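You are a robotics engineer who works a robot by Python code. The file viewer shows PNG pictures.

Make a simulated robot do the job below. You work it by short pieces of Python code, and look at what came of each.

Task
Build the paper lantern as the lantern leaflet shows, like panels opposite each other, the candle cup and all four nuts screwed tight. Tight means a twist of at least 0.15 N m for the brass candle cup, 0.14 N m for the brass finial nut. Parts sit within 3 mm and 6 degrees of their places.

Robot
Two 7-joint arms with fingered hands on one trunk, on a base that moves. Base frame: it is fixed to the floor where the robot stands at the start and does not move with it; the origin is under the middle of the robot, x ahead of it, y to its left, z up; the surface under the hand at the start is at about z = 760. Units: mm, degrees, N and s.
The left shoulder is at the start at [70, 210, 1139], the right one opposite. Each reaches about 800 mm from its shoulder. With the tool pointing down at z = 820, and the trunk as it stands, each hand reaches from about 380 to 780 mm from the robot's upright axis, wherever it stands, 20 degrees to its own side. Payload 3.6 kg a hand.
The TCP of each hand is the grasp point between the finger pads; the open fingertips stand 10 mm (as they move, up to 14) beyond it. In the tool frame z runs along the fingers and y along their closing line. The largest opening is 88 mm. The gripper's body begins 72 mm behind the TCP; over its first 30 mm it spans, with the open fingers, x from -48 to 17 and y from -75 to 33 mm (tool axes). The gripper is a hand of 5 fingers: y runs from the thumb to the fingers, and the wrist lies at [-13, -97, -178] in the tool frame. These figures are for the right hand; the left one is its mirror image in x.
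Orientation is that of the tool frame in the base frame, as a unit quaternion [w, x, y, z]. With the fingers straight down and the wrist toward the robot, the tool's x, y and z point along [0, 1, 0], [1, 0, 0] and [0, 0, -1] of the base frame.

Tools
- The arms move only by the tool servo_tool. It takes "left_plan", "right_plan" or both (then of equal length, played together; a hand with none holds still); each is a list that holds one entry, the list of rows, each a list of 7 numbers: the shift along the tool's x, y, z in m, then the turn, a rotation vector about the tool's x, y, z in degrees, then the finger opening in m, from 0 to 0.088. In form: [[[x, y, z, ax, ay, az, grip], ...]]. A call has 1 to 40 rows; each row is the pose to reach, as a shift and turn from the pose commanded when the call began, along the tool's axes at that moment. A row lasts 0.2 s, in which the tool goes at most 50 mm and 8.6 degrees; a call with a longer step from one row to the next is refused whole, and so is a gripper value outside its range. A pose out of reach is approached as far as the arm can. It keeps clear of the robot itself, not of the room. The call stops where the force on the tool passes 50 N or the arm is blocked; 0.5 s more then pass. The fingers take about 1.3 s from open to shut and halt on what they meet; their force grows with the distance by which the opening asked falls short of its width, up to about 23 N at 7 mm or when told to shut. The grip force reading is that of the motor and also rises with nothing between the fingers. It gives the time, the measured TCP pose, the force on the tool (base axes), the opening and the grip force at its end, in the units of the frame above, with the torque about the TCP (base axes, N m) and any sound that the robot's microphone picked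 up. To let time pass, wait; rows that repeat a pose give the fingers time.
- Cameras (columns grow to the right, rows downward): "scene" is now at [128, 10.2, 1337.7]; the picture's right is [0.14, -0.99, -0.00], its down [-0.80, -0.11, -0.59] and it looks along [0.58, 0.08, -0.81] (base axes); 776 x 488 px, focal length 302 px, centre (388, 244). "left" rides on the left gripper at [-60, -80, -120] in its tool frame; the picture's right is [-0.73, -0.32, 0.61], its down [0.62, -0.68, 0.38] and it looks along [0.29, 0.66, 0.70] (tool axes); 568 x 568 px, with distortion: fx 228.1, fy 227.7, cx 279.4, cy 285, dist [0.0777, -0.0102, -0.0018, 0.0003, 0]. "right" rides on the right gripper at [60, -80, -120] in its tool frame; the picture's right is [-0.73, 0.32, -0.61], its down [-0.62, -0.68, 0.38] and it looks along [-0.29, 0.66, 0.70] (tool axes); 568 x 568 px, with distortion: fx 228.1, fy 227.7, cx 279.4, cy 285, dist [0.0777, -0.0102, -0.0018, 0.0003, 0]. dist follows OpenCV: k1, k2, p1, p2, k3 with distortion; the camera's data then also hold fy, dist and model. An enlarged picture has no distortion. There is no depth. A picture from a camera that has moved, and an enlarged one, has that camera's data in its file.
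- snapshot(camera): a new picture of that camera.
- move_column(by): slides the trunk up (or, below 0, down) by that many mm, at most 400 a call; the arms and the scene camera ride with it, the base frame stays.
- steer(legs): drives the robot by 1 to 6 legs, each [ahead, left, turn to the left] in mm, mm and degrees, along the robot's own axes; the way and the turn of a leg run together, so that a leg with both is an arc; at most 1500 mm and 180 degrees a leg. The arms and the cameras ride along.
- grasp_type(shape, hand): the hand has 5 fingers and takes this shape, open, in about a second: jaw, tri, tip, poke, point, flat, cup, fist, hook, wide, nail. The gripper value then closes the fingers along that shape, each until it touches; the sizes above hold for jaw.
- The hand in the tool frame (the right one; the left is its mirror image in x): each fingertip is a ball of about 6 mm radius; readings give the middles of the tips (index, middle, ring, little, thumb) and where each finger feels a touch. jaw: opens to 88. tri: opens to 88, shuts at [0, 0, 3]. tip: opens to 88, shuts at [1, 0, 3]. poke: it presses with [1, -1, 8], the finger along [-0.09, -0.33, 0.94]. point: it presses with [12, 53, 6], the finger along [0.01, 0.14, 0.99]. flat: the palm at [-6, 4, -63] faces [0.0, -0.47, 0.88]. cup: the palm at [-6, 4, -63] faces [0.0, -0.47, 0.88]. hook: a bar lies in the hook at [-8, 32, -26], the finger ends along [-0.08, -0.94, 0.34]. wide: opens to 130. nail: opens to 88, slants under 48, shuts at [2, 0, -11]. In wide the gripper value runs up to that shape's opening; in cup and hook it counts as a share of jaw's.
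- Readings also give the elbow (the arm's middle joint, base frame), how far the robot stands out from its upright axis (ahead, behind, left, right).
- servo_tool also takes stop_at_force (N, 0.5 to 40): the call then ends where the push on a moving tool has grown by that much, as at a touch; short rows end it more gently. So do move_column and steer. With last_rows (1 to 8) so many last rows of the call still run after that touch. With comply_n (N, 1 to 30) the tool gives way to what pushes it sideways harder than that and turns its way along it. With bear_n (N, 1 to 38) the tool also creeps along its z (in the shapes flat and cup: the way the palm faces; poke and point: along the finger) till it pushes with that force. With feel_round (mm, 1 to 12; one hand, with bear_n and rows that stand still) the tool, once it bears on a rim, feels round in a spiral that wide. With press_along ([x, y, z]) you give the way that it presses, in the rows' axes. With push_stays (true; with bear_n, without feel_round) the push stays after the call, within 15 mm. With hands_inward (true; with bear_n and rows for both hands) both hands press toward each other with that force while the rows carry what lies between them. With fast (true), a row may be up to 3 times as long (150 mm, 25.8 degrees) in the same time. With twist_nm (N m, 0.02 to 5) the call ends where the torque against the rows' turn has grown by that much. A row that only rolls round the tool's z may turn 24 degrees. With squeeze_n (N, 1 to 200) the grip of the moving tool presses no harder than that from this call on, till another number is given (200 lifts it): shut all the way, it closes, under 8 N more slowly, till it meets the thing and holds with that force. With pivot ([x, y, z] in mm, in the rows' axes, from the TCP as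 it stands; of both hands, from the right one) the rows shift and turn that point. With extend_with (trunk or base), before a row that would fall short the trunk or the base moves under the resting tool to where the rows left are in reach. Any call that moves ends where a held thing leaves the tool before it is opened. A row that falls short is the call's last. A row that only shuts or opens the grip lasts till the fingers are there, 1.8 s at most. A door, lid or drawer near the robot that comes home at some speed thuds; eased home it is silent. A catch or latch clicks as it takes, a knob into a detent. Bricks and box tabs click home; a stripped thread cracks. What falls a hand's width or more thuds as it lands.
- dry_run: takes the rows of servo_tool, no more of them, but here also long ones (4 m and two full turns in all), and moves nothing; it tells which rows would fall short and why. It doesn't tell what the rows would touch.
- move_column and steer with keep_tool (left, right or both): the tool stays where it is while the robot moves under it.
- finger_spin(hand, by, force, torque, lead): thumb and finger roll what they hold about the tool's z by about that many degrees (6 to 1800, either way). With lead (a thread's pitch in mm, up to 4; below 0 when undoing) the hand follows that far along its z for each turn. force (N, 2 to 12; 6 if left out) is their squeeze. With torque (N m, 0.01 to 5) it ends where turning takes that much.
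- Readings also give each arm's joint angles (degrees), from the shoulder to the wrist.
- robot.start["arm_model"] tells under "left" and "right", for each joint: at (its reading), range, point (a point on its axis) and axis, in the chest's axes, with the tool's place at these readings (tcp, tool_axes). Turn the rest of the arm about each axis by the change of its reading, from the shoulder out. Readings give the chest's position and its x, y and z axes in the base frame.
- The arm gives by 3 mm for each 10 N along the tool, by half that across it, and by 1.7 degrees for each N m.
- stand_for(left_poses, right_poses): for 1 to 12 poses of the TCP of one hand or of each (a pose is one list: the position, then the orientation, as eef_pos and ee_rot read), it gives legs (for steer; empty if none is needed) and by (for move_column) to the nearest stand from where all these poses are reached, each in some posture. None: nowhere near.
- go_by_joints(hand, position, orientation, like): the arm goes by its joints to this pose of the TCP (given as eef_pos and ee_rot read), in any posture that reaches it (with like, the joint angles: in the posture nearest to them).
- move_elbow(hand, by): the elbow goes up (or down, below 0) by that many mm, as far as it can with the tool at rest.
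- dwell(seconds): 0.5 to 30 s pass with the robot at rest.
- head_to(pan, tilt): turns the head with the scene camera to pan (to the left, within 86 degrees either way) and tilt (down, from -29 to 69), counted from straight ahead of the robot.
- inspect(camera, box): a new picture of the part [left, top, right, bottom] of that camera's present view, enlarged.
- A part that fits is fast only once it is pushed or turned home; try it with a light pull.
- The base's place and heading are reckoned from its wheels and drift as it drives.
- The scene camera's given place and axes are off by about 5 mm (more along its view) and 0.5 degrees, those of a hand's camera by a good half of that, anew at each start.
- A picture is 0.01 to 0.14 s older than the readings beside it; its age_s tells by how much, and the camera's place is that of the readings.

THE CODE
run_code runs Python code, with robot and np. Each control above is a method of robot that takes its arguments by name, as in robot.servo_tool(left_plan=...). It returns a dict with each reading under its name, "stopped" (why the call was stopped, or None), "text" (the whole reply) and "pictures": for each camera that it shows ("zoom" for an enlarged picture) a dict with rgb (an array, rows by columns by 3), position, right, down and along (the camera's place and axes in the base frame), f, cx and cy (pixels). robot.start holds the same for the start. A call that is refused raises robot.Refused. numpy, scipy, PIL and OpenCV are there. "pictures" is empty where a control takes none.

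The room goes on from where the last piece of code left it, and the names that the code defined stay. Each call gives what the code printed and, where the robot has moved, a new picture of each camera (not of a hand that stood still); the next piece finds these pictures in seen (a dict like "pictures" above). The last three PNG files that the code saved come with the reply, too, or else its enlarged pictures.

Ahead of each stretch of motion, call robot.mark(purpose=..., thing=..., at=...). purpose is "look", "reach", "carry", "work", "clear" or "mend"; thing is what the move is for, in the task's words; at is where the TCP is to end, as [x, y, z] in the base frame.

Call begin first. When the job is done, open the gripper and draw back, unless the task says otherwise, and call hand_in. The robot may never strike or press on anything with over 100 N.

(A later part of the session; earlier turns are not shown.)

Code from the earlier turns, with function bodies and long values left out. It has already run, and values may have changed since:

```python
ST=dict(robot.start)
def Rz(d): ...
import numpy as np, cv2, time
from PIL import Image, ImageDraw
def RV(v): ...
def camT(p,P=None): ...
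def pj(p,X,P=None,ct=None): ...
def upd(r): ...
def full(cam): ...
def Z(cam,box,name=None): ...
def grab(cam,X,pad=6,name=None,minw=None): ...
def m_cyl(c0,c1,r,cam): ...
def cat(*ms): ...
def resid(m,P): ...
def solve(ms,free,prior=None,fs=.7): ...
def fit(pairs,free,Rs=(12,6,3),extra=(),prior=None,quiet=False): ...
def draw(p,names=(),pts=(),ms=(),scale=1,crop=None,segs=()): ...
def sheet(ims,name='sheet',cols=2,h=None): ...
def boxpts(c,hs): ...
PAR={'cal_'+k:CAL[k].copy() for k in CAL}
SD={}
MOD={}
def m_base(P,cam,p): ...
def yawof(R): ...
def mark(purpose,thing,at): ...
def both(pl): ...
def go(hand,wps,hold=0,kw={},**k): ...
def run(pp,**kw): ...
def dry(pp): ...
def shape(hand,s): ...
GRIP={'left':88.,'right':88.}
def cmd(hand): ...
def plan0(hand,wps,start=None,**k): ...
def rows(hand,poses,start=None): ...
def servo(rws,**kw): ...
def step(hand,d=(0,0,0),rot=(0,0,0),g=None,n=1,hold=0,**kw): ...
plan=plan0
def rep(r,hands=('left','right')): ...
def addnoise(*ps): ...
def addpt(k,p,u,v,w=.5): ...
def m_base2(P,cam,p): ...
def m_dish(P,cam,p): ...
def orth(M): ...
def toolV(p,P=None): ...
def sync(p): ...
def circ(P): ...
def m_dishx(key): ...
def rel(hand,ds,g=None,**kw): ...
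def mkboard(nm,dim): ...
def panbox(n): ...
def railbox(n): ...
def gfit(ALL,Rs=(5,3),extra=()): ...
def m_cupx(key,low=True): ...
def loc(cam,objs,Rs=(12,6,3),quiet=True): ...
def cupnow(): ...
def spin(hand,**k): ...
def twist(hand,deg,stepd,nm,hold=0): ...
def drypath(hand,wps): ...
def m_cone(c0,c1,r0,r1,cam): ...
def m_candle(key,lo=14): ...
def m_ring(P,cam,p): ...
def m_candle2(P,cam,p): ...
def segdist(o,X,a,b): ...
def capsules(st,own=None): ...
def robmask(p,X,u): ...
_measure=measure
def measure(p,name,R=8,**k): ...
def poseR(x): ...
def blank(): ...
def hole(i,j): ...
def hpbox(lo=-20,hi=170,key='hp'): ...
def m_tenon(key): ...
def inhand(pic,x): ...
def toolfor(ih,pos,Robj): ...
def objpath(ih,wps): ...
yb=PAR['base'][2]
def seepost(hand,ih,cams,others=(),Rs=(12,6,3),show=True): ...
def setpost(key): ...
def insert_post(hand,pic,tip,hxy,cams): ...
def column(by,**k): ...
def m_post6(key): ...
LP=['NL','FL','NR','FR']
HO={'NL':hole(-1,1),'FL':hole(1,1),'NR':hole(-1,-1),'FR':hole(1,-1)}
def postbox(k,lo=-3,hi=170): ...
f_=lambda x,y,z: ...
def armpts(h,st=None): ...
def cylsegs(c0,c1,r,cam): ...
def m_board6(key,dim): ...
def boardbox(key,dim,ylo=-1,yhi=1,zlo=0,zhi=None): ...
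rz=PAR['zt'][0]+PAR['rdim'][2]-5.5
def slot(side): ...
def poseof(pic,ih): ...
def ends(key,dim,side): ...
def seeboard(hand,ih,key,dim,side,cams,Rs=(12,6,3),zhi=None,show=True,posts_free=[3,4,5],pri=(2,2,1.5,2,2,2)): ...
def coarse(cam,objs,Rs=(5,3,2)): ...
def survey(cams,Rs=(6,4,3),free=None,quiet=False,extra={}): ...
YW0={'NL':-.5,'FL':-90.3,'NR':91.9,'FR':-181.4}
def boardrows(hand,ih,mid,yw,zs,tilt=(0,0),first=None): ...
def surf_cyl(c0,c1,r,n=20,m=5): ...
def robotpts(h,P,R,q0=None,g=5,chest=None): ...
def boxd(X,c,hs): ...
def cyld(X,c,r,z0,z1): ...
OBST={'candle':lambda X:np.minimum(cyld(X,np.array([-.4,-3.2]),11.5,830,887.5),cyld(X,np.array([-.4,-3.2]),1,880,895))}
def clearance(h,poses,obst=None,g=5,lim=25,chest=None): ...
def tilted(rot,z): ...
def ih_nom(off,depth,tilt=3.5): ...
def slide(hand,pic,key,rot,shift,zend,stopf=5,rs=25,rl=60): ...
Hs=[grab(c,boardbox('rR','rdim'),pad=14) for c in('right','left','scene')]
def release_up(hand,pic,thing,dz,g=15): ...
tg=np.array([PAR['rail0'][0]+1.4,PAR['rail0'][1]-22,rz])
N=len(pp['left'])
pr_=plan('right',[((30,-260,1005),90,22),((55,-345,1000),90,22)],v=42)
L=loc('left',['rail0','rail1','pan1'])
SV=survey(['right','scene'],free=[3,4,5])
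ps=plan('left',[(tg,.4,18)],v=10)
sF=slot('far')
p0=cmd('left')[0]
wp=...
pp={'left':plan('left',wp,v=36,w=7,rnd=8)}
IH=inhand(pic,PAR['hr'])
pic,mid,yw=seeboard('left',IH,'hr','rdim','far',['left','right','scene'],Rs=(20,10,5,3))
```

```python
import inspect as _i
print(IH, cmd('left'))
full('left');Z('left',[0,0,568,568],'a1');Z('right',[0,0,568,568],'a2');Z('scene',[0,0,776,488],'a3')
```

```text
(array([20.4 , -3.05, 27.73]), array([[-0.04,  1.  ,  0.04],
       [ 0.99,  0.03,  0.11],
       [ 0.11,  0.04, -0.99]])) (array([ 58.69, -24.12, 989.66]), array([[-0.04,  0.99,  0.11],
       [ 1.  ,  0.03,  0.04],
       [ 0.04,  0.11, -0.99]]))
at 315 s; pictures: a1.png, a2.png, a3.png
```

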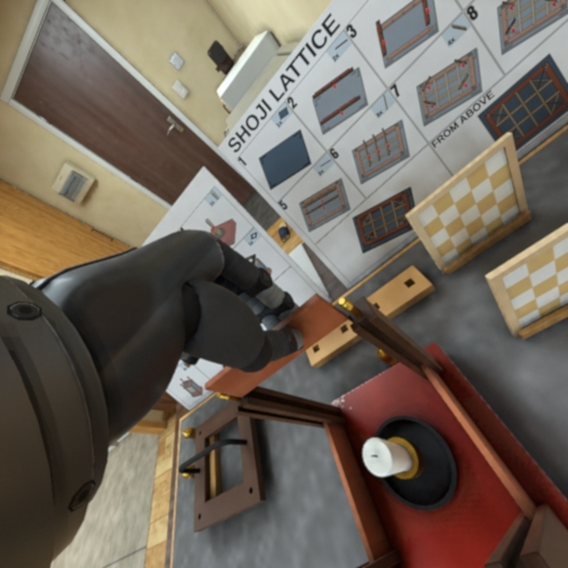

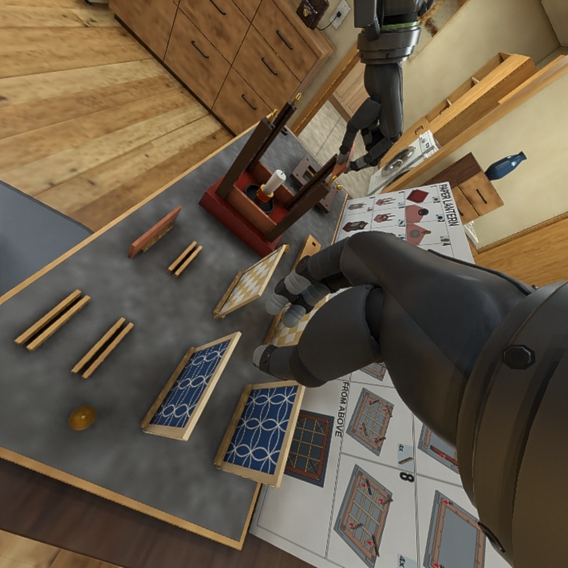

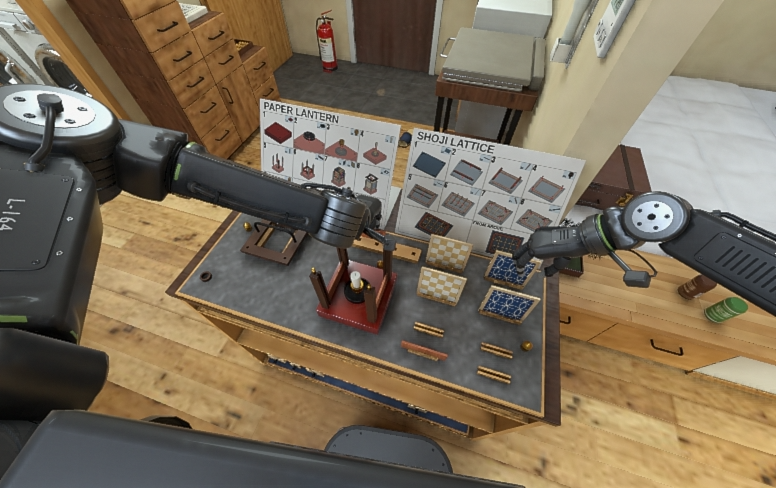

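```python
pic,mid,yw=seeboard('left',IH,'hr','rdim','far',['left','right'],Rs=(8,5,3))
print(PAR['hr'],mid,yw)
```

```text
loc left [-0.5  -1.07 -0.36  0.23  0.12  0.19] med 0.29 inl 0.87
loc right [-1.01 -0.51  2.23  0.02 -0.05  0.13] med 0.28 inl 0.89
tilts {'NL': [-0.04, -0.09], 'FL': [0.05, 0.1], 'NR': [0.13, 0.19], 'FR': [-0.05, -0.07]}
predicted [ 58.62  -1.73 963.75  -0.05  -0.01  -0.15]
fit med 0.48 px
  hr [ 56.92  -2.1  963.81   1.84  -0.27   0.75] +- [0.08 0.04 0.12 0.07 0.11 0.15]
  end [ 58.61 -54.52 964.04] to groove [-0.79 -0.62 -5.44]
  end [ 55.23  50.33 963.59] to groove [ 2.28 -0.57 -4.99]
[ 56.92  -2.1  963.81   1.84  -0.27   0.75] [ 57.66  -2.69 958.6 ] 0.16475726352896913
at 315 s; pictures: s1.png
```

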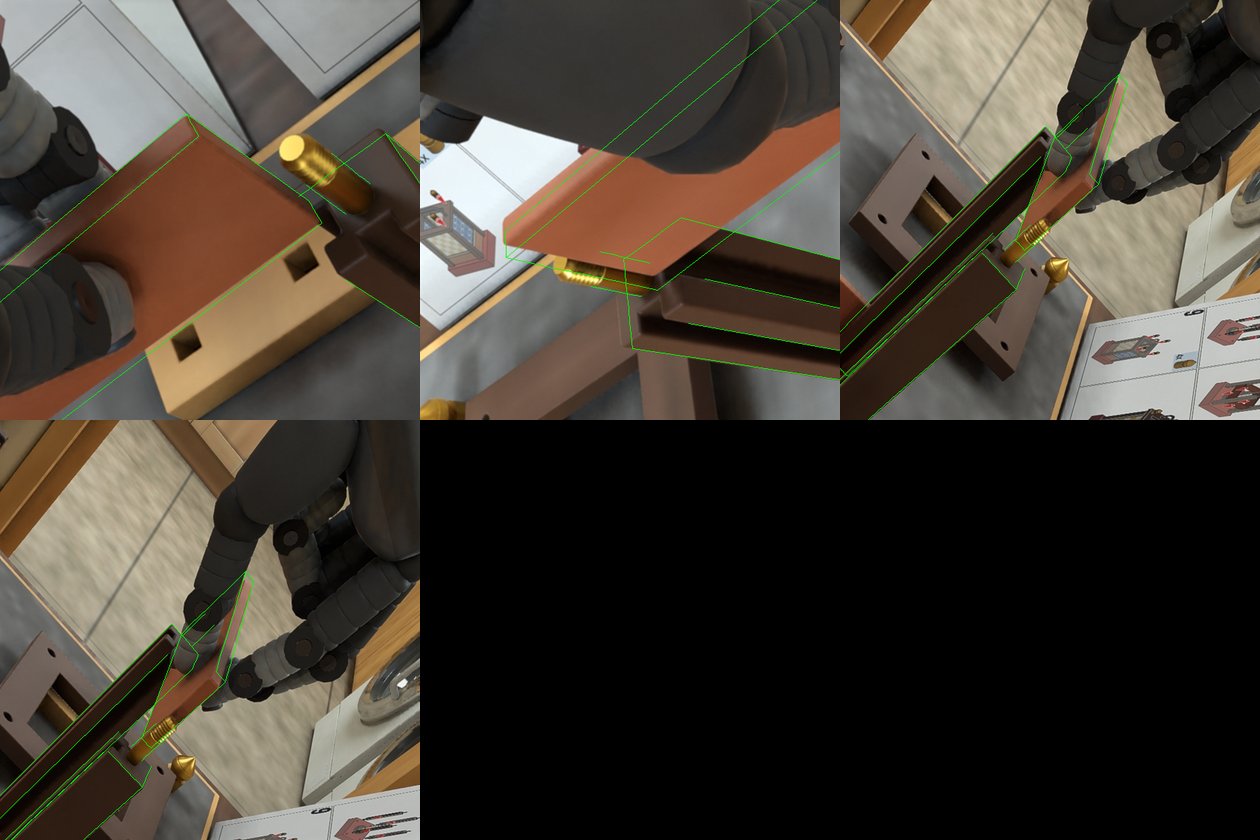

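```python
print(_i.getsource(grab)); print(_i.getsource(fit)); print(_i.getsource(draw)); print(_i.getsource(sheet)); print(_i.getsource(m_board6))
X=boardbox('hr','rdim',.6,1,-8,None);eL=grab('left',X,pad=6)
X=boardbox('hr','rdim',-1,-.6,-8,None);eR=grab('left',X,pad=6)
X=boardbox('hr','rdim',-1,1,-8,None);eQ=grab('right',X,pad=6)
print(eL['rgb'].shape,eR['rgb'].shape,eQ['rgb'].shape)
from PIL import Image
Image.fromarray(eL['rgb']).save('eL.png');Image.fromarray(eR['rgb']).save('eR.png');Image.fromarray(eQ['rgb']).save('eQ.png')
```

```text
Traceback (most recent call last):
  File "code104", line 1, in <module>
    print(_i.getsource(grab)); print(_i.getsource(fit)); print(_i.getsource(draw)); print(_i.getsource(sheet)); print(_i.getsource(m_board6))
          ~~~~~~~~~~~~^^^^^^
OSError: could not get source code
at 315 s; pictures: none, as the robot has not moved
```

```python
from PIL import Image
X=boardbox('hr','rdim',.6,1,-8,None);eL=grab('left',X,pad=6)
X=boardbox('hr','rdim',-1,-.6,-8,None);eR=grab('left',X,pad=6)
X=boardbox('hr','rdim',-1,-.2,-8,None);eQ=grab('right',X,pad=6)
print(eL['rgb'].shape,eR['rgb'].shape,eQ['rgb'].shape)
PAR['hp']=poseof(eL,IH);MOD['hp']=m_board6('hp','rdim');print(PAR['hp'])
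draw(eL,['hp']).save('eL.png');draw(eR,['hp']).save('eR.png');draw(eQ,['hp']).save('eQ.png')
```

```text
(568, 568, 3) (568, 568, 3) (568, 568, 3)
[ 58.62  -1.73 963.75  -0.05  -0.01  -0.15]
at 315 s; pictures: eL.png, eR.png, eQ.png
```

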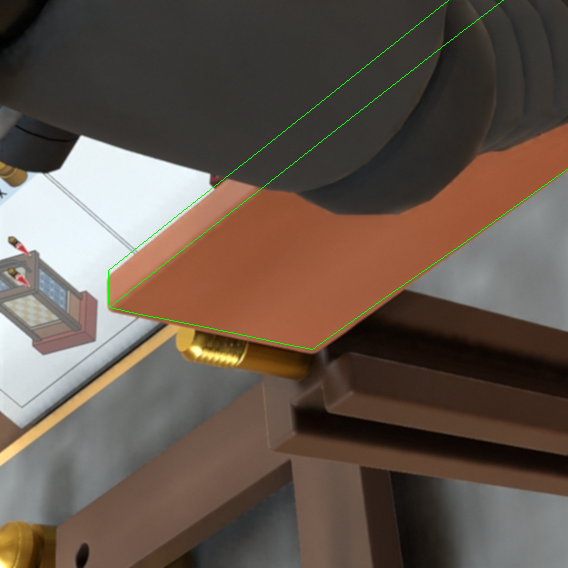

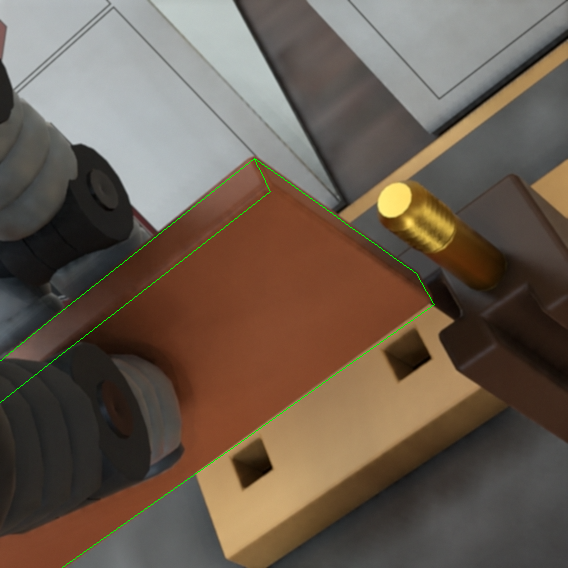

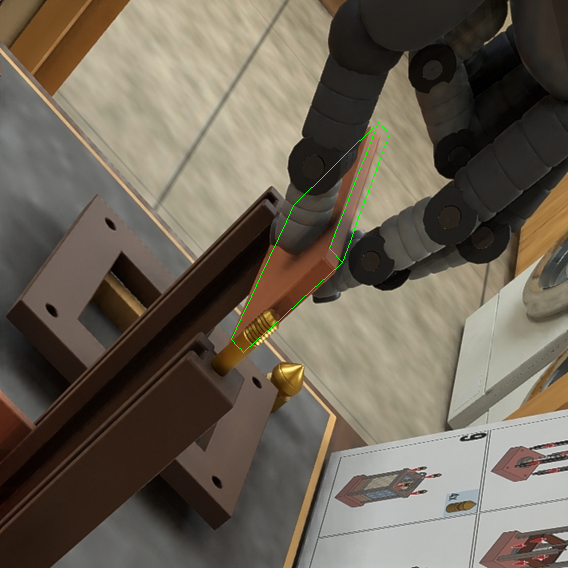

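```python
x0=PAR['hp'].copy()
eQ2=grab('right',boardbox('hp','rdim',-1,1,-8,None),pad=3)
eA=grab('left',boardbox('hp','rdim',-1,1,-8,None),pad=3)
ms=fit([(p,'hp') for p in (eL,eR,eA,eQ2)],['hp'],Rs=(5,4,3),prior={'hp':(x0,[1,1,1,1,1,1])})
for m in ms: r=resid(m,PAR);print(m['p']['cam'],len(r),np.median(np.abs(r)))
ends('hp','rdim','far')
draw(eQ2,['hp','FL','FR'],ms=ms,scale=2).save('eQ.png')
sheet([draw(p,['hp','FL','FR'],ms=ms) for p in (eL,eR)],'s1')
```

```text
fit med 0.27 px
  hp [ 58.79  -1.91 963.69   0.31  -0.19  -0.19] +- [0.1  0.05 0.11 0.11 0.11 0.11]
left 69 0.2285536920910362
left 56 0.19111436588023228
right 33 1.0901196318695572
  end [ 59.07 -54.36 963.86] to groove [-1.25 -0.78 -5.26]
  end [ 58.51  50.54 963.51] to groove [-1.   -0.78 -4.91]
at 315 s; pictures: eQ.png, s1.png
```

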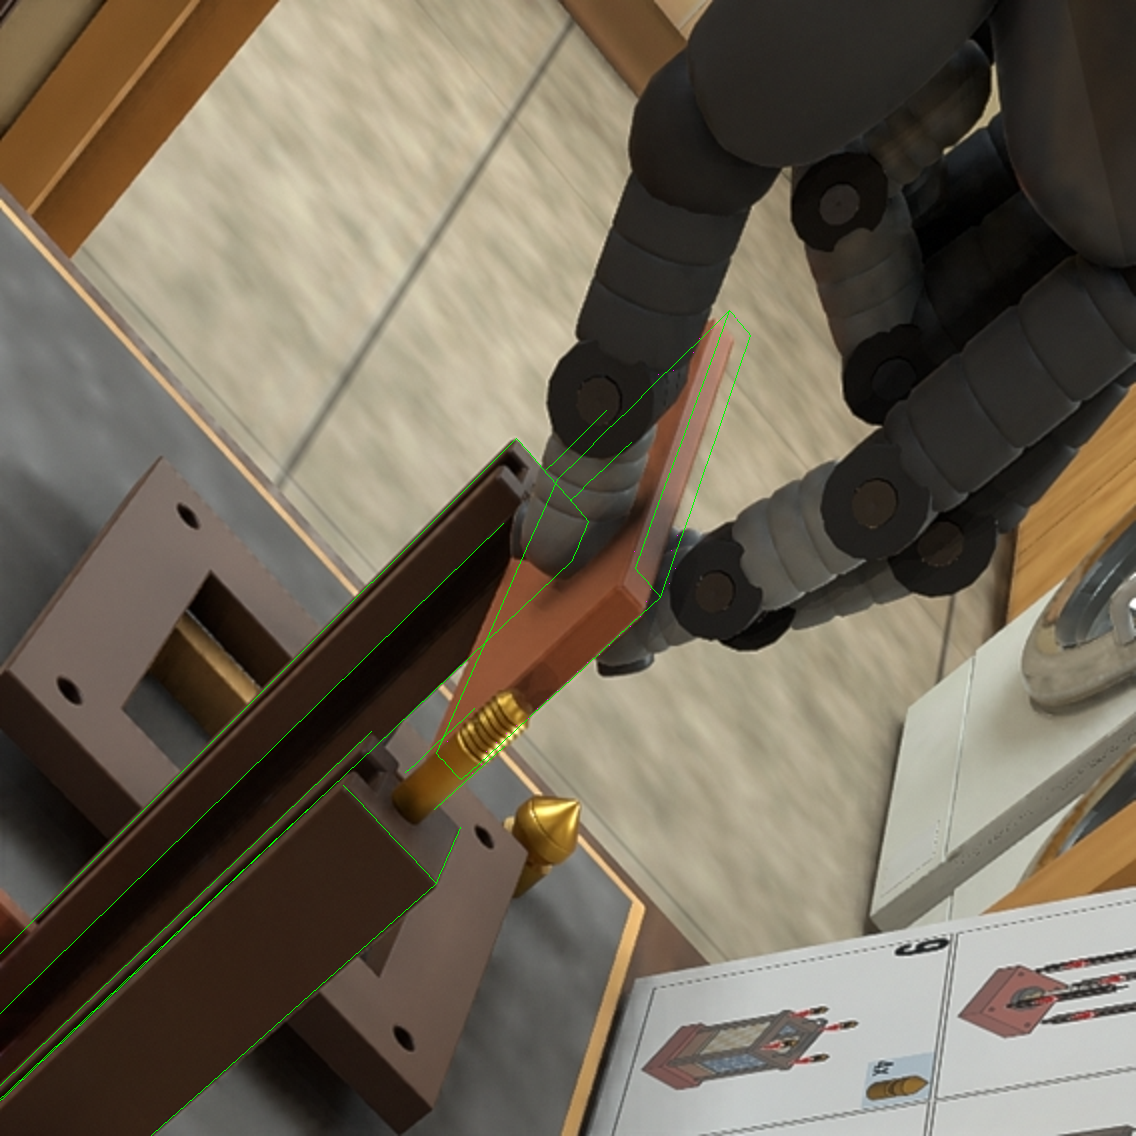

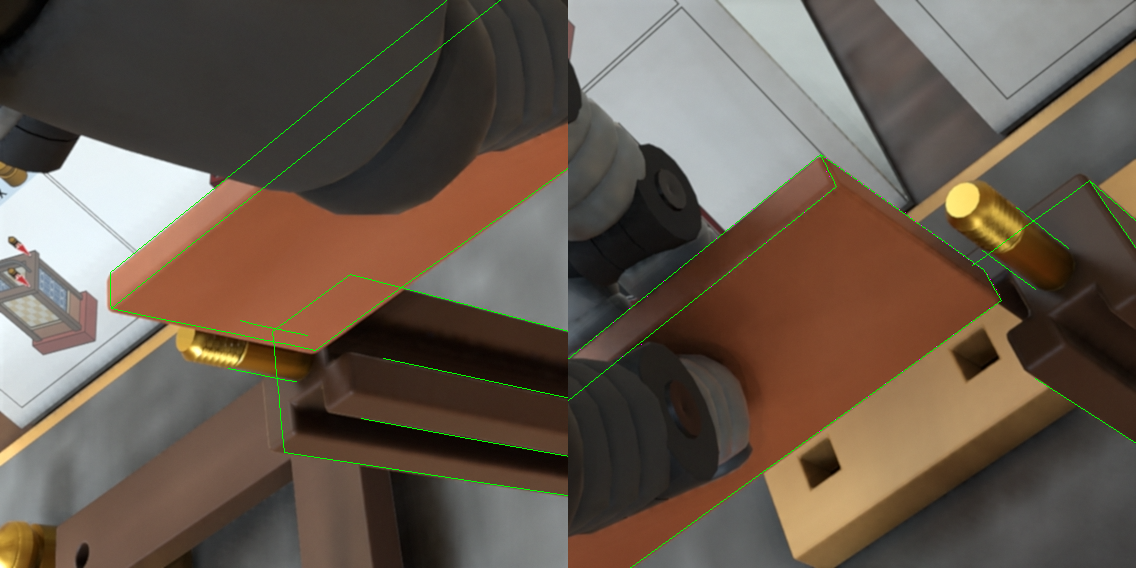

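```python
SV=survey(['left','right'],free=[3,4,5],quiet=True)
prs=[]
for k,p in SV.items():
    if k[1]=='wide':continue
    prs.append((p,k[1]))
prs+=[(eL,'FL'),(eR,'FR'),(eQ2,'FL'),(eQ2,'FR'),(eL,'hp'),(eR,'hp'),(eQ2,'hp')]
nk=addnoise(*[p for p,n in prs]);print(nk)
fr={k:None for k in nk};fr.update({k:[3,4,5] for k in LP});fr['hp']=None
pr={k:(np.r_[HO[k]+[0,0,.2],YW0[k],0,0],[.35,.35,1,.5,.25,.25]) for k in LP}
pr.update({k:(np.zeros(6),[2.,2.,2.,.3,.3,.3]) for k in nk});pr['hp']=(x0,[3,3,3,2,2,2])
PAR['hp']=x0+[0,0,-2,0,0,0];PAR[nk[0]][2]-=1.5
ms=fit(prs,fr,Rs=(14,10,6,3),prior=pr)
for m in ms: r=resid(m,PAR);print(m['p']['cam'],m['name'],len(r),round(np.median(np.abs(r)),2),end='; ')
ends('hp','rdim','far')
draw(eQ2,['hp','FL','FR'],ms=ms,scale=2).save('eQ.png')
sheet([draw(p,['hp','FL','FR'],ms=ms) for p in (eL,eR)],'s1')
sheet([draw(SV['left','wide'],['base']+LP),draw(SV['left','base'],['base']+LP)],'s2')
```

```text
loc left [-0.37 -1.23 -0.52  0.22  0.08  0.22] med 0.28 inl 0.87
loc right [-1.08 -0.14  1.78  0.03 -0.04  0.09] med 0.29 inl 0.91
tilts {'NL': [0.01, -0.16], 'FL': [0.08, 0.1], 'NR': [0.24, 0.15], 'FR': [-0.02, -0.05]}
['n_left_73', 'n_right_73']
fit med 0.36 px
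  n_left_73 [ 0.07  1.06  1.57  0.32  0.25 -0.18] +- [0.44 0.4  0.34 0.07 0.09 0.07]
  n_right_73 [-1.21 -1.29  2.37 -0.02  0.01  0.07] +- [0.6  0.47 0.26 0.06 0.07 0.05]
  NL [-59.08  54.67 809.4   -0.07  -0.1   -0.2 ] +- [0.   0.   0.   0.26 0.19 0.07]
  FL [ 57.23  55.46 809.4  -89.86  -0.01  -0.06] +- [0.   0.   0.   0.16 0.15 0.07]
  NR [-58.29 -61.64 809.4   90.53   0.03   0.09] +- [0.   0.   0.   0.26 0.13 0.07]
  FR [  58.03  -60.85  809.4  -180.86   -0.3     0.03] +- [0.   0.   0.   0.17 0.1  0.07]
  hp [ 58.2   -1.09 961.53   0.7   -0.25  -0.42] +- [0.19 0.26 0.17 0.11 0.14 0.15]
left base 116 1.07; left FL 132 0.19; left FL 36 0.16; left FR 171 0.32; left FR 111 0.53; right base 95 0.37; right NL 118 0.28; right NL 92 0.24; right FL 112 0.16; right FL 101 0.19; right NR 116 0.32; right NR 80 0.36; right FR 105 0.47; right FR 90 0.53; left FL 26 0.12; left FR 50 0.62; right FL 99 0.16; right FR 59 0.68; left hp 69 0.14; right hp 68 0.57;   end [ 58.83 -53.53 961.77] to groove [-0.78 -1.2  -3.17]
  end [ 57.56  51.36 961.3 ] to groove [-0.44 -1.2  -2.69]
at 315 s; pictures: eQ.png, s1.png, s2.png
```

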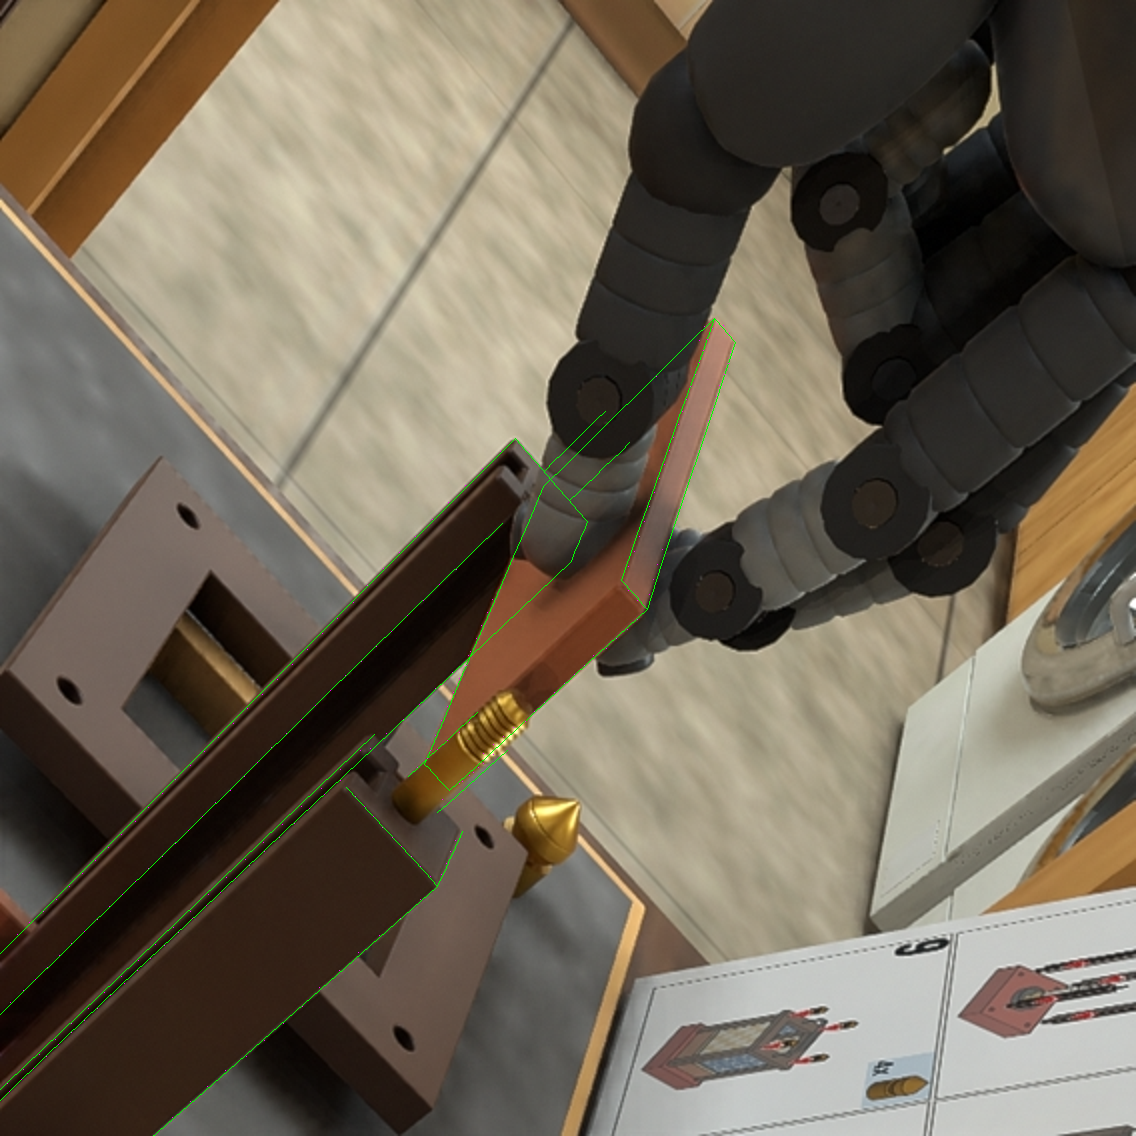

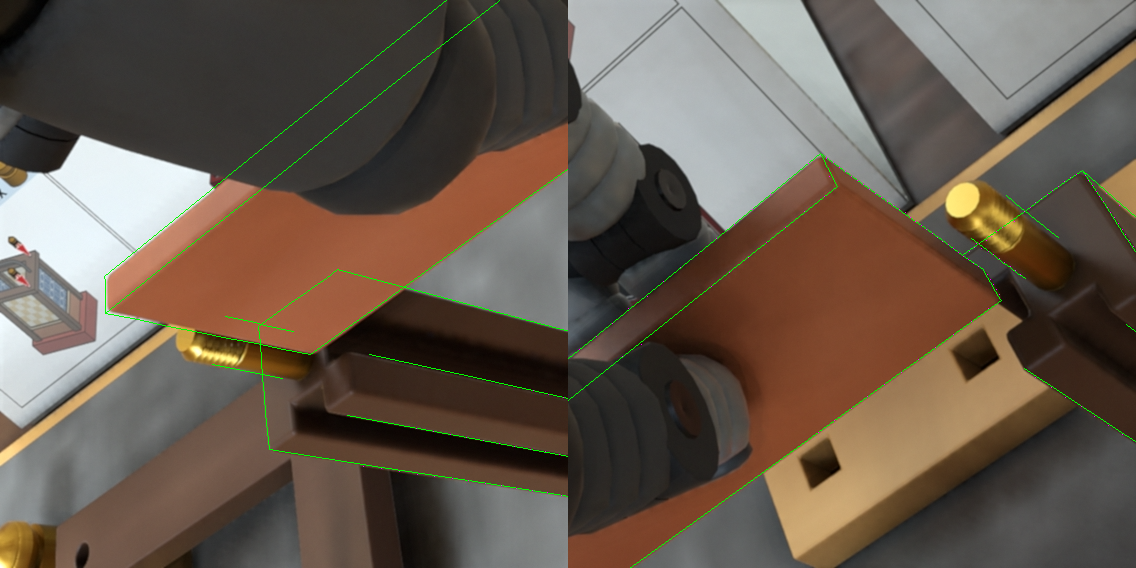

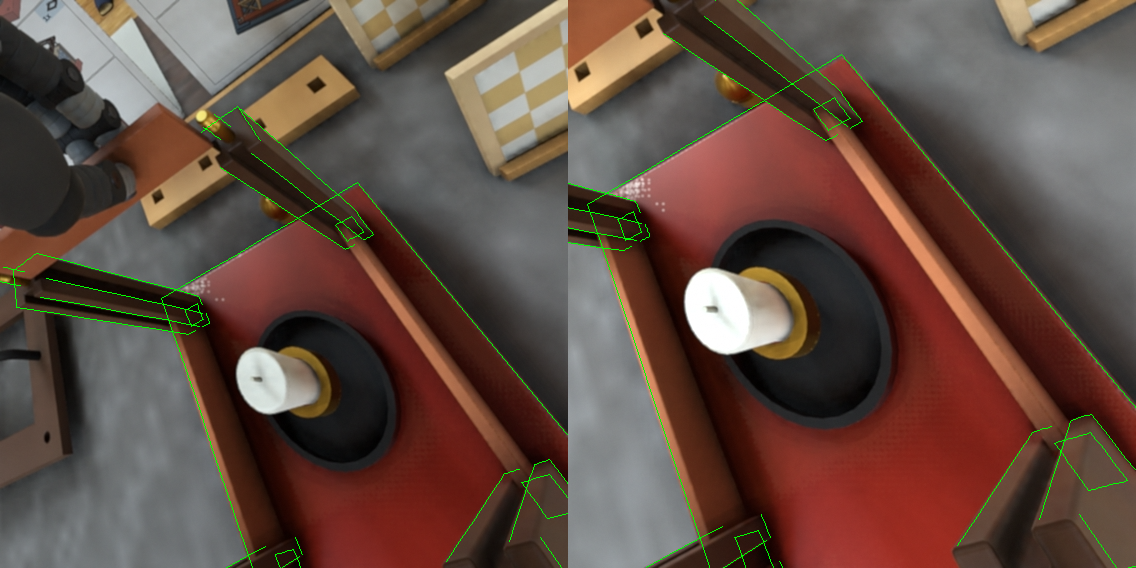

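```python
OCC=[]   # boards in place that hide edges: (key,dim)
def boxhit(o,X,x,dim,m=.3):
    R=poseR(x);hl_,ht,H=dim;c=x[:3]+R@[0,0,H/2];hs=np.array([ht+m,hl_+m,H/2+m])
    a=(o-c)@R;b=(X-c)@R;d=b-a;d=np.where(np.abs(d)<1e-9,1e-9,d)
    t1=(-hs-a)/d;t2=(hs-a)/d;lo=np.minimum(t1,t2).max(1);hi=np.maximum(t1,t2).min(1);L=np.linalg.norm(d,axis=1)
    return (lo<hi)&(lo>0)&((1-lo)*L>3)
def measure(p,name,R=8,**k):
    def mk(p_,X,u):
        ok=robmask(p_,X,u);o=camT(p_)[0]
        for key,dim in OCC:
            if key!=name: ok&=~boxhit(o,X,PAR[key],PAR[dim])
        if name=='base' or name in LP:
            for q in LP:
                if q!=name: ok&=~boxhit(o,X,PAR[q],[9,9,PAR['plen'][0]])
        return ok
    return _measure(p,name,R,mask=mk,**k)
print(PAR['rL'],PAR['rR'])
OCC+=[('rL','rdim'),('rR','rdim')]
PAR['hr']=PAR['hp']+[0,-.25,0,-.15,0,0];mid,yw=ends('hr','rdim','far');pic=eL
IH=inhand(pic,PAR['hr']);sync(pic);print(IH[0])
mark('carry','far rail',np.r_[mid[:2]+[0,-21],838])
r=run({'left':boardrows('left',IH,mid,yw,[961.5,961,959.3,956.5,953,950])},stop_at_force=3)
```

```text
[ -0.92  55.07 809.2   90.3    0.     0.  ] [ -0.13 -61.24 809.2   90.3    0.     0.  ]
  end [ 58.69 -53.78 961.76] to groove [-0.65 -0.95 -3.16]
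  end [ 57.7   51.11 961.3 ] to groove [-0.58 -0.95 -2.7 ]
visual-cmd [ 0.54  1.96 -1.57] [-0.38 -0.27 -0.1 ]
[19.95 -3.38 27.03]
t 316.9 stopped: None
  > left_touch: [[-7.1, 2.2, 2.8], [7.2, 3.3, 3.1], -, -, [-1.3, -3.5, 2.8]]
  > left joints allow a turn about the tool's z of: [50.0, -110.0]
  left T [ 56.75 -23.03 978.3 ] yaw 1.9 z [0.106, 0.051, -0.993] F [-0.16 -0.16  0.4 ] M [ 0.   -0.02  0.01] w 0.9 gf 9.7 q [93.3, 34.5, -121.4, 115.5, 29.5, -62.3, 98.1] chest z 1284.5
   read-cmd [-2.05  0.2   1.84  0.54 -0.06  0.16]
at 317 s; pictures: scene, left
```

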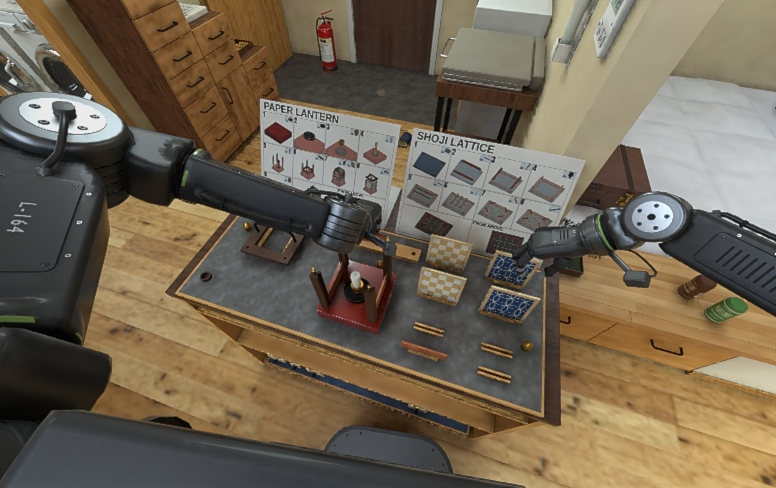

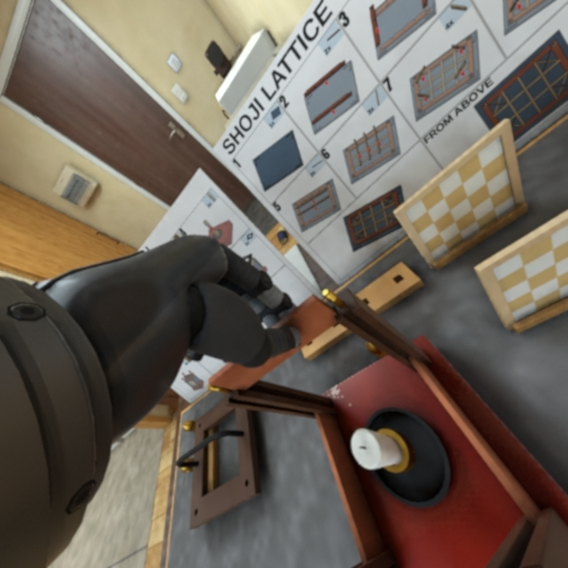

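```python
def seeboard(hand,ih,key,dim,side,cams,Rs=(10,6,3),zhi=None,show=True,pri=(2,2,2,1.5,2,2),big=False):
    SV=survey(cams,free=[3,4,5],quiet=True)
    x0=poseof(SV[hand,'base'],ih);PAR[key]=x0.copy();print('predicted',x0)
    a,b={'left':('NL','FL'),'right':('NR','FR'),'near':('NL','NR'),'far':('FL','FR')}[side]
    Hs=[grab(c,boardbox(key,dim),pad=8) for c in cams];E=[]
    for c_ in cams:
        for a_,b_ in((-1,-.6),(.6,1)):
            X=boardbox(key,dim,a_,b_,-8,zhi);F=full(c_);uv=pj(F,X).mean(0)
            if 5<uv[0]<F['rgb'].shape[1]-5 and 5<uv[1]<F['rgb'].shape[0]-5:E.append(grab(c_,X,pad=6))
    fit([(p,key) for p in Hs+E],[key],Rs=Rs[:2],prior={key:(x0,list(pri))},quiet=True)
    prs=[(p,k[1]) for k,p in SV.items() if k[1]!='wide']+[(p,key) for p in Hs+E]+[(p,q) for p in E for q in(a,b)]
    nk=addnoise(*[p for p,n in prs]);fr={k:None for k in nk};fr.update({k:[3,4,5] for k in LP});fr[key]=None
    pr={k:(np.r_[HO[k]+[0,0,.2],YW0[k],0,0],[.35,.35,1,.5,.25,.25]) for k in LP}
    pr.update({k:(np.zeros(6),[1.5,1.5,1.5,.2,.2,.2]) for k in nk});pr[key]=(x0,list(pri))
    OCC.append((key,dim))
    try: ms=fit(prs,fr,Rs=Rs,prior=pr,quiet=True)
    finally: OCC.pop()
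    for c_ in cams:
        for nm,sel in(('board',lambda m:m['name']==key),('fix',lambda m:m['name']!=key)):
            L=[resid(m,PAR) for m in ms if m['p']['cam']==c_ and sel(m)]
            if L: rs=np.concatenate(L);print(' ',c_,nm,len(rs),'med %.2f'%np.median(np.abs(rs)),end=';')
    print('\n noise',[PAR[k] for k in nk],'tilts',{k:PAR[k][4:].round(2).tolist() for k in LP});print(' ',key,PAR[key],'+-',SD[key])
    mid,yw=ends(key,dim,side)
    if show:sheet([draw(p,[key,a,b]) for p in E],'s1',cols=2 if len(E)<5 else 3,h=500 if len(E)<5 else 420)
    return Hs[cams.index(hand)],mid,yw
pic,mid,yw=seeboard('left',IH,'hr','rdim','far',['left','right'])
P,R=toolV(pic);print(P,R[:,2])
D=PAR['hr'][2]-809.2
for a in (0,4,7,9):
    pv=P+R@np.array([0,-1.3,2.7]);ps=[]
    for z in np.linspace(0,D,8):
        Q=RV(np.array([0,a,0.])*np.clip((z-25)/60,0,1));ps.append((pv+Q@(P-pv)+[0,0,-z],Q@R))
    print(a,ps[-1][1][:,2]);clearance('left',ps,g=14)
```

```text
loc left [ 0.44  0.17  0.03  0.19 -0.06  0.18] med 0.30 inl 0.85
loc right [-0.86  0.11  1.13  0.02 -0.05  0.05] med 0.32 inl 0.91
tilts {'NL': [-0.11, -0.22], 'FL': [-0.22, -0.0], 'NR': [0.18, 0.1], 'FR': [-0.09, 0.03]}
predicted [ 57.15  -2.03 949.88   0.6    0.7   -0.29]
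  left board 125 med 0.40;  left fix 543 med 0.28;  right board 181 med 0.59;  right fix 1156 med 0.26;
 noise [array([ 1.32, -0.91,  0.55, -0.06, -0.1 ,  0.23]), array([-1.08,  0.62,  2.22,  0.1 , -0.07,  0.14])] tilts {'NL': [0.08, -0.09], 'FL': [0.01, 0.05], 'NR': [0.41, 0.26], 'FR': [0.32, -0.04]}
  hr [ 57.77  -2.05 948.72   0.99   1.08   0.39] +- [0.16 0.23 0.13 0.07 0.11 0.12]
  end [ 58.67 -54.49 947.73] to groove [-0.79 -1.09 10.87]
  end [ 56.87  50.38 949.71] to groove [ 0.51 -1.05  8.89]
[ 58.66 -23.95 975.51] [ 0.11  0.06 -0.99]
0 [ 0.11  0.06 -0.99]
ik [  74.   27. -125.   96.   12.  -55.  107.] 0.0 {'block-NR': 0, 'thumb-candle': 3, 'palm-FR': 5, 'bracket-NR': 7, 'fingers-FR': 8, 'j6-NR': 10, 'flange-NR': 11, 'cam-NR': 11, 'palm-candle': 17, 'thumb-FR': 20}
4 [ 0.04  0.06 -1.  ]
ik [  76.   26. -125.   94.   20.  -53.  103.] 0.0 {'thumb-candle': 5, 'palm-FR': 6, 'block-NR': 7, 'j6-NR': 10, 'fingers-FR': 10, 'cam-NR': 15, 'bracket-NR': 17, 'flange-NR': 19, 'thumb-FR': 20, 'palm-candle': 20, 'flange-FR': 22}
7 [-0.01  0.06 -1.  ]
ik [  77.   25. -125.   93.   25.  -51.   99.] 0.0 {'palm-FR': 6, 'thumb-candle': 7, 'j6-NR': 10, 'block-NR': 12, 'fingers-FR': 13, 'flange-FR': 16, 'cam-NR': 20, 'thumb-FR': 20, 'flange-NR': 23, 'bracket-NR': 23, 'palm-candle': 23}
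9 [-0.05  0.06 -1.  ]
ik [  78.   25. -125.   92.   29.  -50.   97.] 0.0 {'palm-FR': 4, 'thumb-candle': 9, 'j6-NR': 10, 'flange-FR': 13, 'fingers-FR': 14, 'block-NR': 16, 'thumb-FR': 20, 'cam-NR': 23}
at 317 s; pictures: s1.png
```

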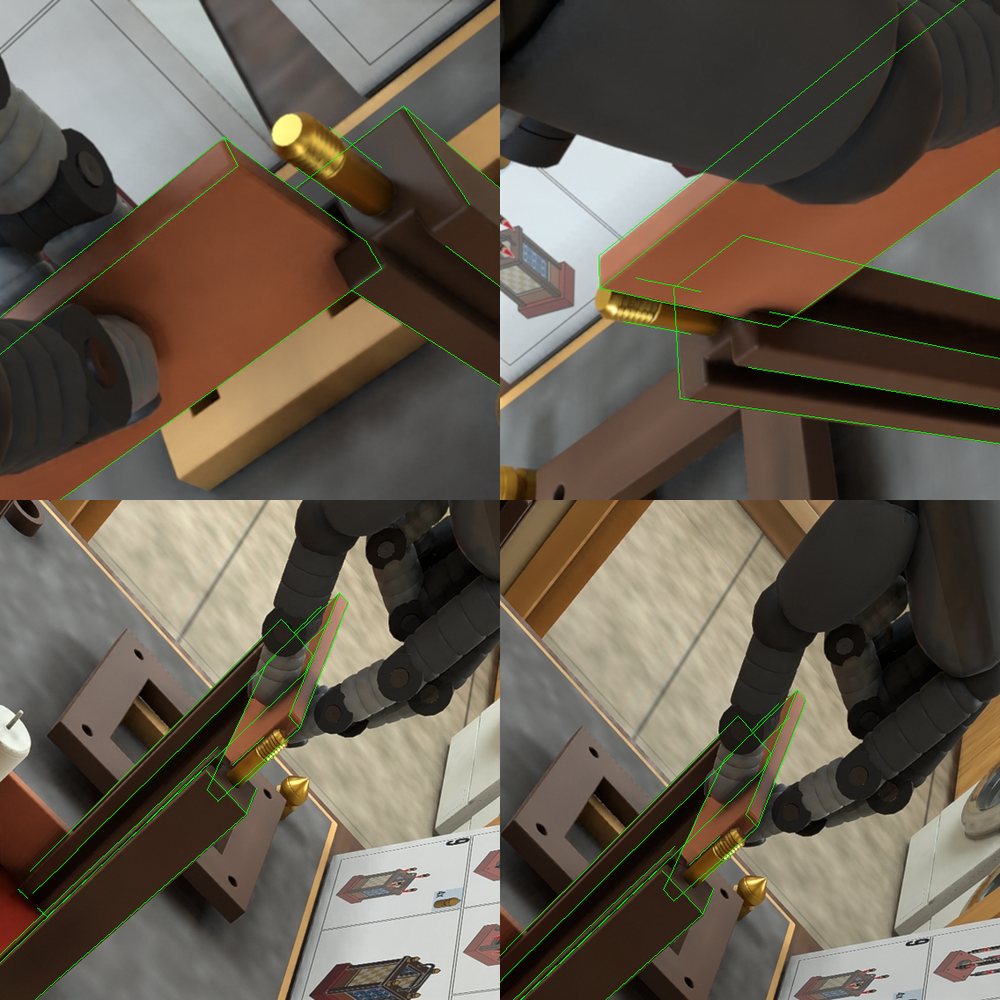

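```python
r=slide('left',pic,'hr',[-1.2,7,0],[-.2,-.5,0],809.2)
```

```text
visual-cmd [-0.14 -0.73 -0.96] [ 0.81 -0.13  0.24]
t 323.6 stopped: None
  > left_touch: [[-7.5, 1.4, 3.9], [7.0, 2.4, 3.5], -, -, [0.5, -2.9, 2.9]]
  > left joints allow a turn about the tool's z of: [130.0, -110.0]
  left T [ 58.2  -25.23 836.8 ] yaw 2.0 z [-0.014, 0.022, -1.0] F [0.06 1.68 4.7 ] M [0.04 0.01 0.01] w 0.0 gf 10.1 q [76.3, 26.4, -124.1, 93.4, 24.0, -49.5, 99.9] chest z 1287.9
   read-cmd [-0.6  -0.84  4.45 -0.73 -0.04  0.04]
at 324 s; pictures: scene, left
```

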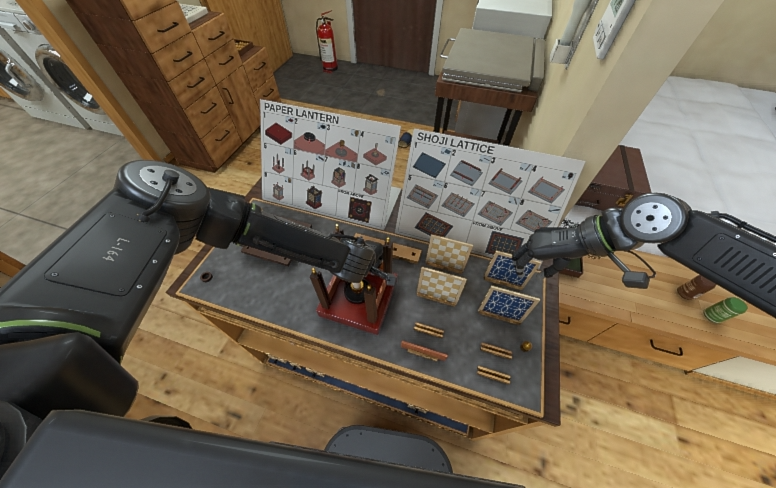

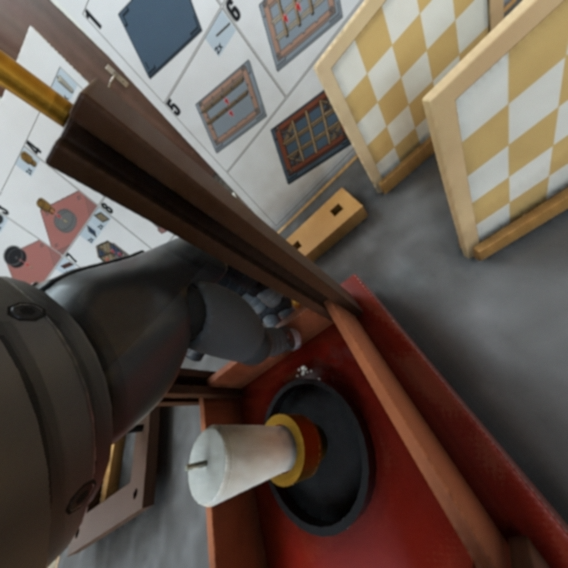

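```python
PAR['rF']=np.r_[slot('far')[:2],809.2,yb,0,0];MOD['rF']=m_board6('rF','rdim')
SV=survey(['left','right'],free=[3,4,5],quiet=True)
E=[grab('left',boardbox('rF','rdim',-1,-.4),pad=8),grab('left',boardbox('rF','rdim',.4,1),pad=8),grab('right',boardbox('rF','rdim'),pad=15),grab('scene',boardbox('rF','rdim'),pad=15)]
sheet([draw(p,['rF']) for p in E],'s1',h=500)
pic=SV['left','base'];print(toolV(pic))
```

```text
loc left [ 0.04 -0.23 -0.28  0.03  0.1  -0.14] med 0.28 inl 0.95
loc right [-0.77  0.12  1.36 -0.02 -0.01  0.16] med 0.32 inl 0.90
tilts {'NL': [-0.01, 0.04], 'FL': [-0.05, 0.1], 'NR': [0.18, 0.15], 'FR': [0.17, -0.09]}
(array([ 58.78, -25.1 , 836.88]), array([[-0.03,  1.  , -0.01],
       [ 1.  ,  0.03,  0.02],
       [ 0.02, -0.01, -1.  ]]))
at 324 s; pictures: s1.png
```

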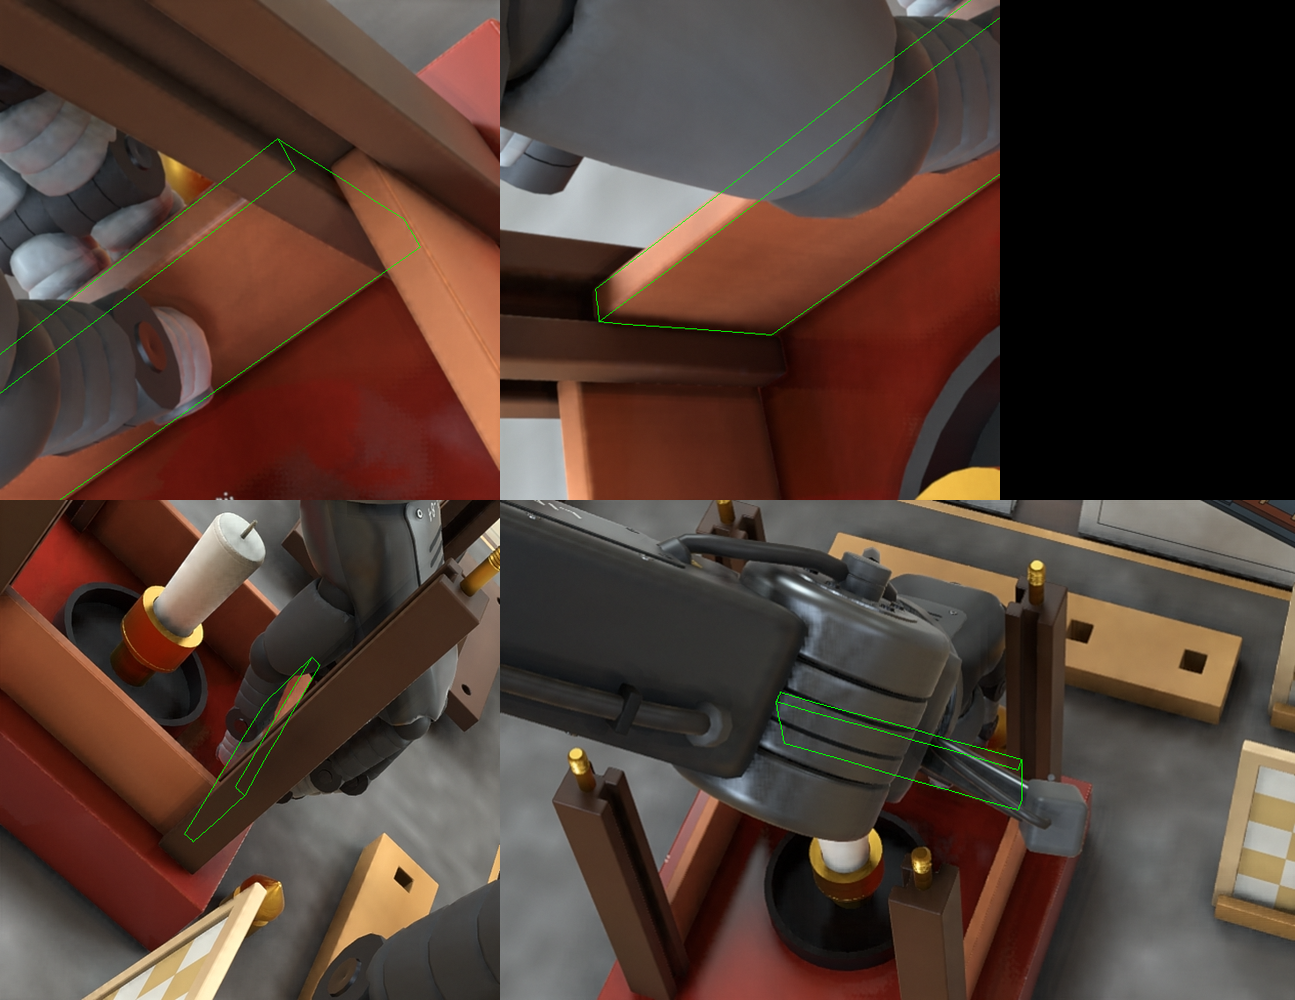

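```python
OCC.append(('rF','rdim'))
print(PAR['rail1'],rz,list(OBST))
sync(pic);p0,R0_=cmd('left')
tgt=np.array([PAR['rail1'][0],PAR['rail1'][1]-12,rz+22]);yr=PAR['rail1'][2] if len(PAR['rail1'])<6 else PAR['rail1'][3];print(tgt,yr)
GRIP['left']=15
ps1=[(p0,R0_,15)]+plan('left',[(p0+[0,0,165],None,15)],v=32)
ps2=plan('left',[(p0+[0,0,172],None,15),([-20,-150,1010],0,22),(np.r_[tgt[:2],930],0,22),(tgt,0,22)],start=(ps1[-1][0],ps1[-1][1]),v=45,rnd=25)
print(len(ps1),len(ps2))
clearance('left',[(p,R) for p,R,g in ps1[::2]],g=15);clearance('left',[(p,R) for p,R,g in ps2],g=22)
print([np.round(p,0).tolist() for p,R,g in ps1+ps2])
```

```text
[ -84.88 -194.23    0.46    0.62] 799.7848628037386 ['candle', 'NL', 'FL', 'NR', 'FR']
visual-cmd [-0.02 -0.71  4.53] [-0.74 -0.02 -0.02]
[ -84.88 -206.23  821.78] 0.46246454467333203
8 10
ik [  97.   34. -121.  112.   44.  -57.   91.] 0.1 {'thumb-candle': 7, 'palm-FR': 7, 'fingers-FR': 13, 'j6-NR': 14, 'block-NR': 15, 'cam-NR': 18, 'flange-FR': 18, 'thumb-FR': 19, 'bracket-NR': 22, 'palm-candle': 24, 'flange-NR': 25, 'palm-FL': 25}
ik [  73.   -3. -134.  103.   23.  -75.  129.] 0.0 {'fingers-FR': 23}
[[59.0, -25.0, 837.0], [59.0, -25.0, 847.0], [59.0, -25.0, 874.0], [59.0, -25.0, 904.0], [59.0, -25.0, 934.0], [59.0, -25.0, 964.0], [59.0, -25.0, 992.0], [59.0, -25.0, 1002.0], [52.0, -35.0, 1005.0], [33.0, -67.0, 1009.0], [9.0, -104.0, 1009.0], [-15.0, -140.0, 1006.0], [-40.0, -167.0, 985.0], [-64.0, -188.0, 955.0], [-81.0, -203.0, 920.0], [-85.0, -206.0, 878.0], [-85.0, -206.0, 837.0], [-85.0, -206.0, 822.0]]
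at 324 s; pictures: none, as the robot has not moved
```

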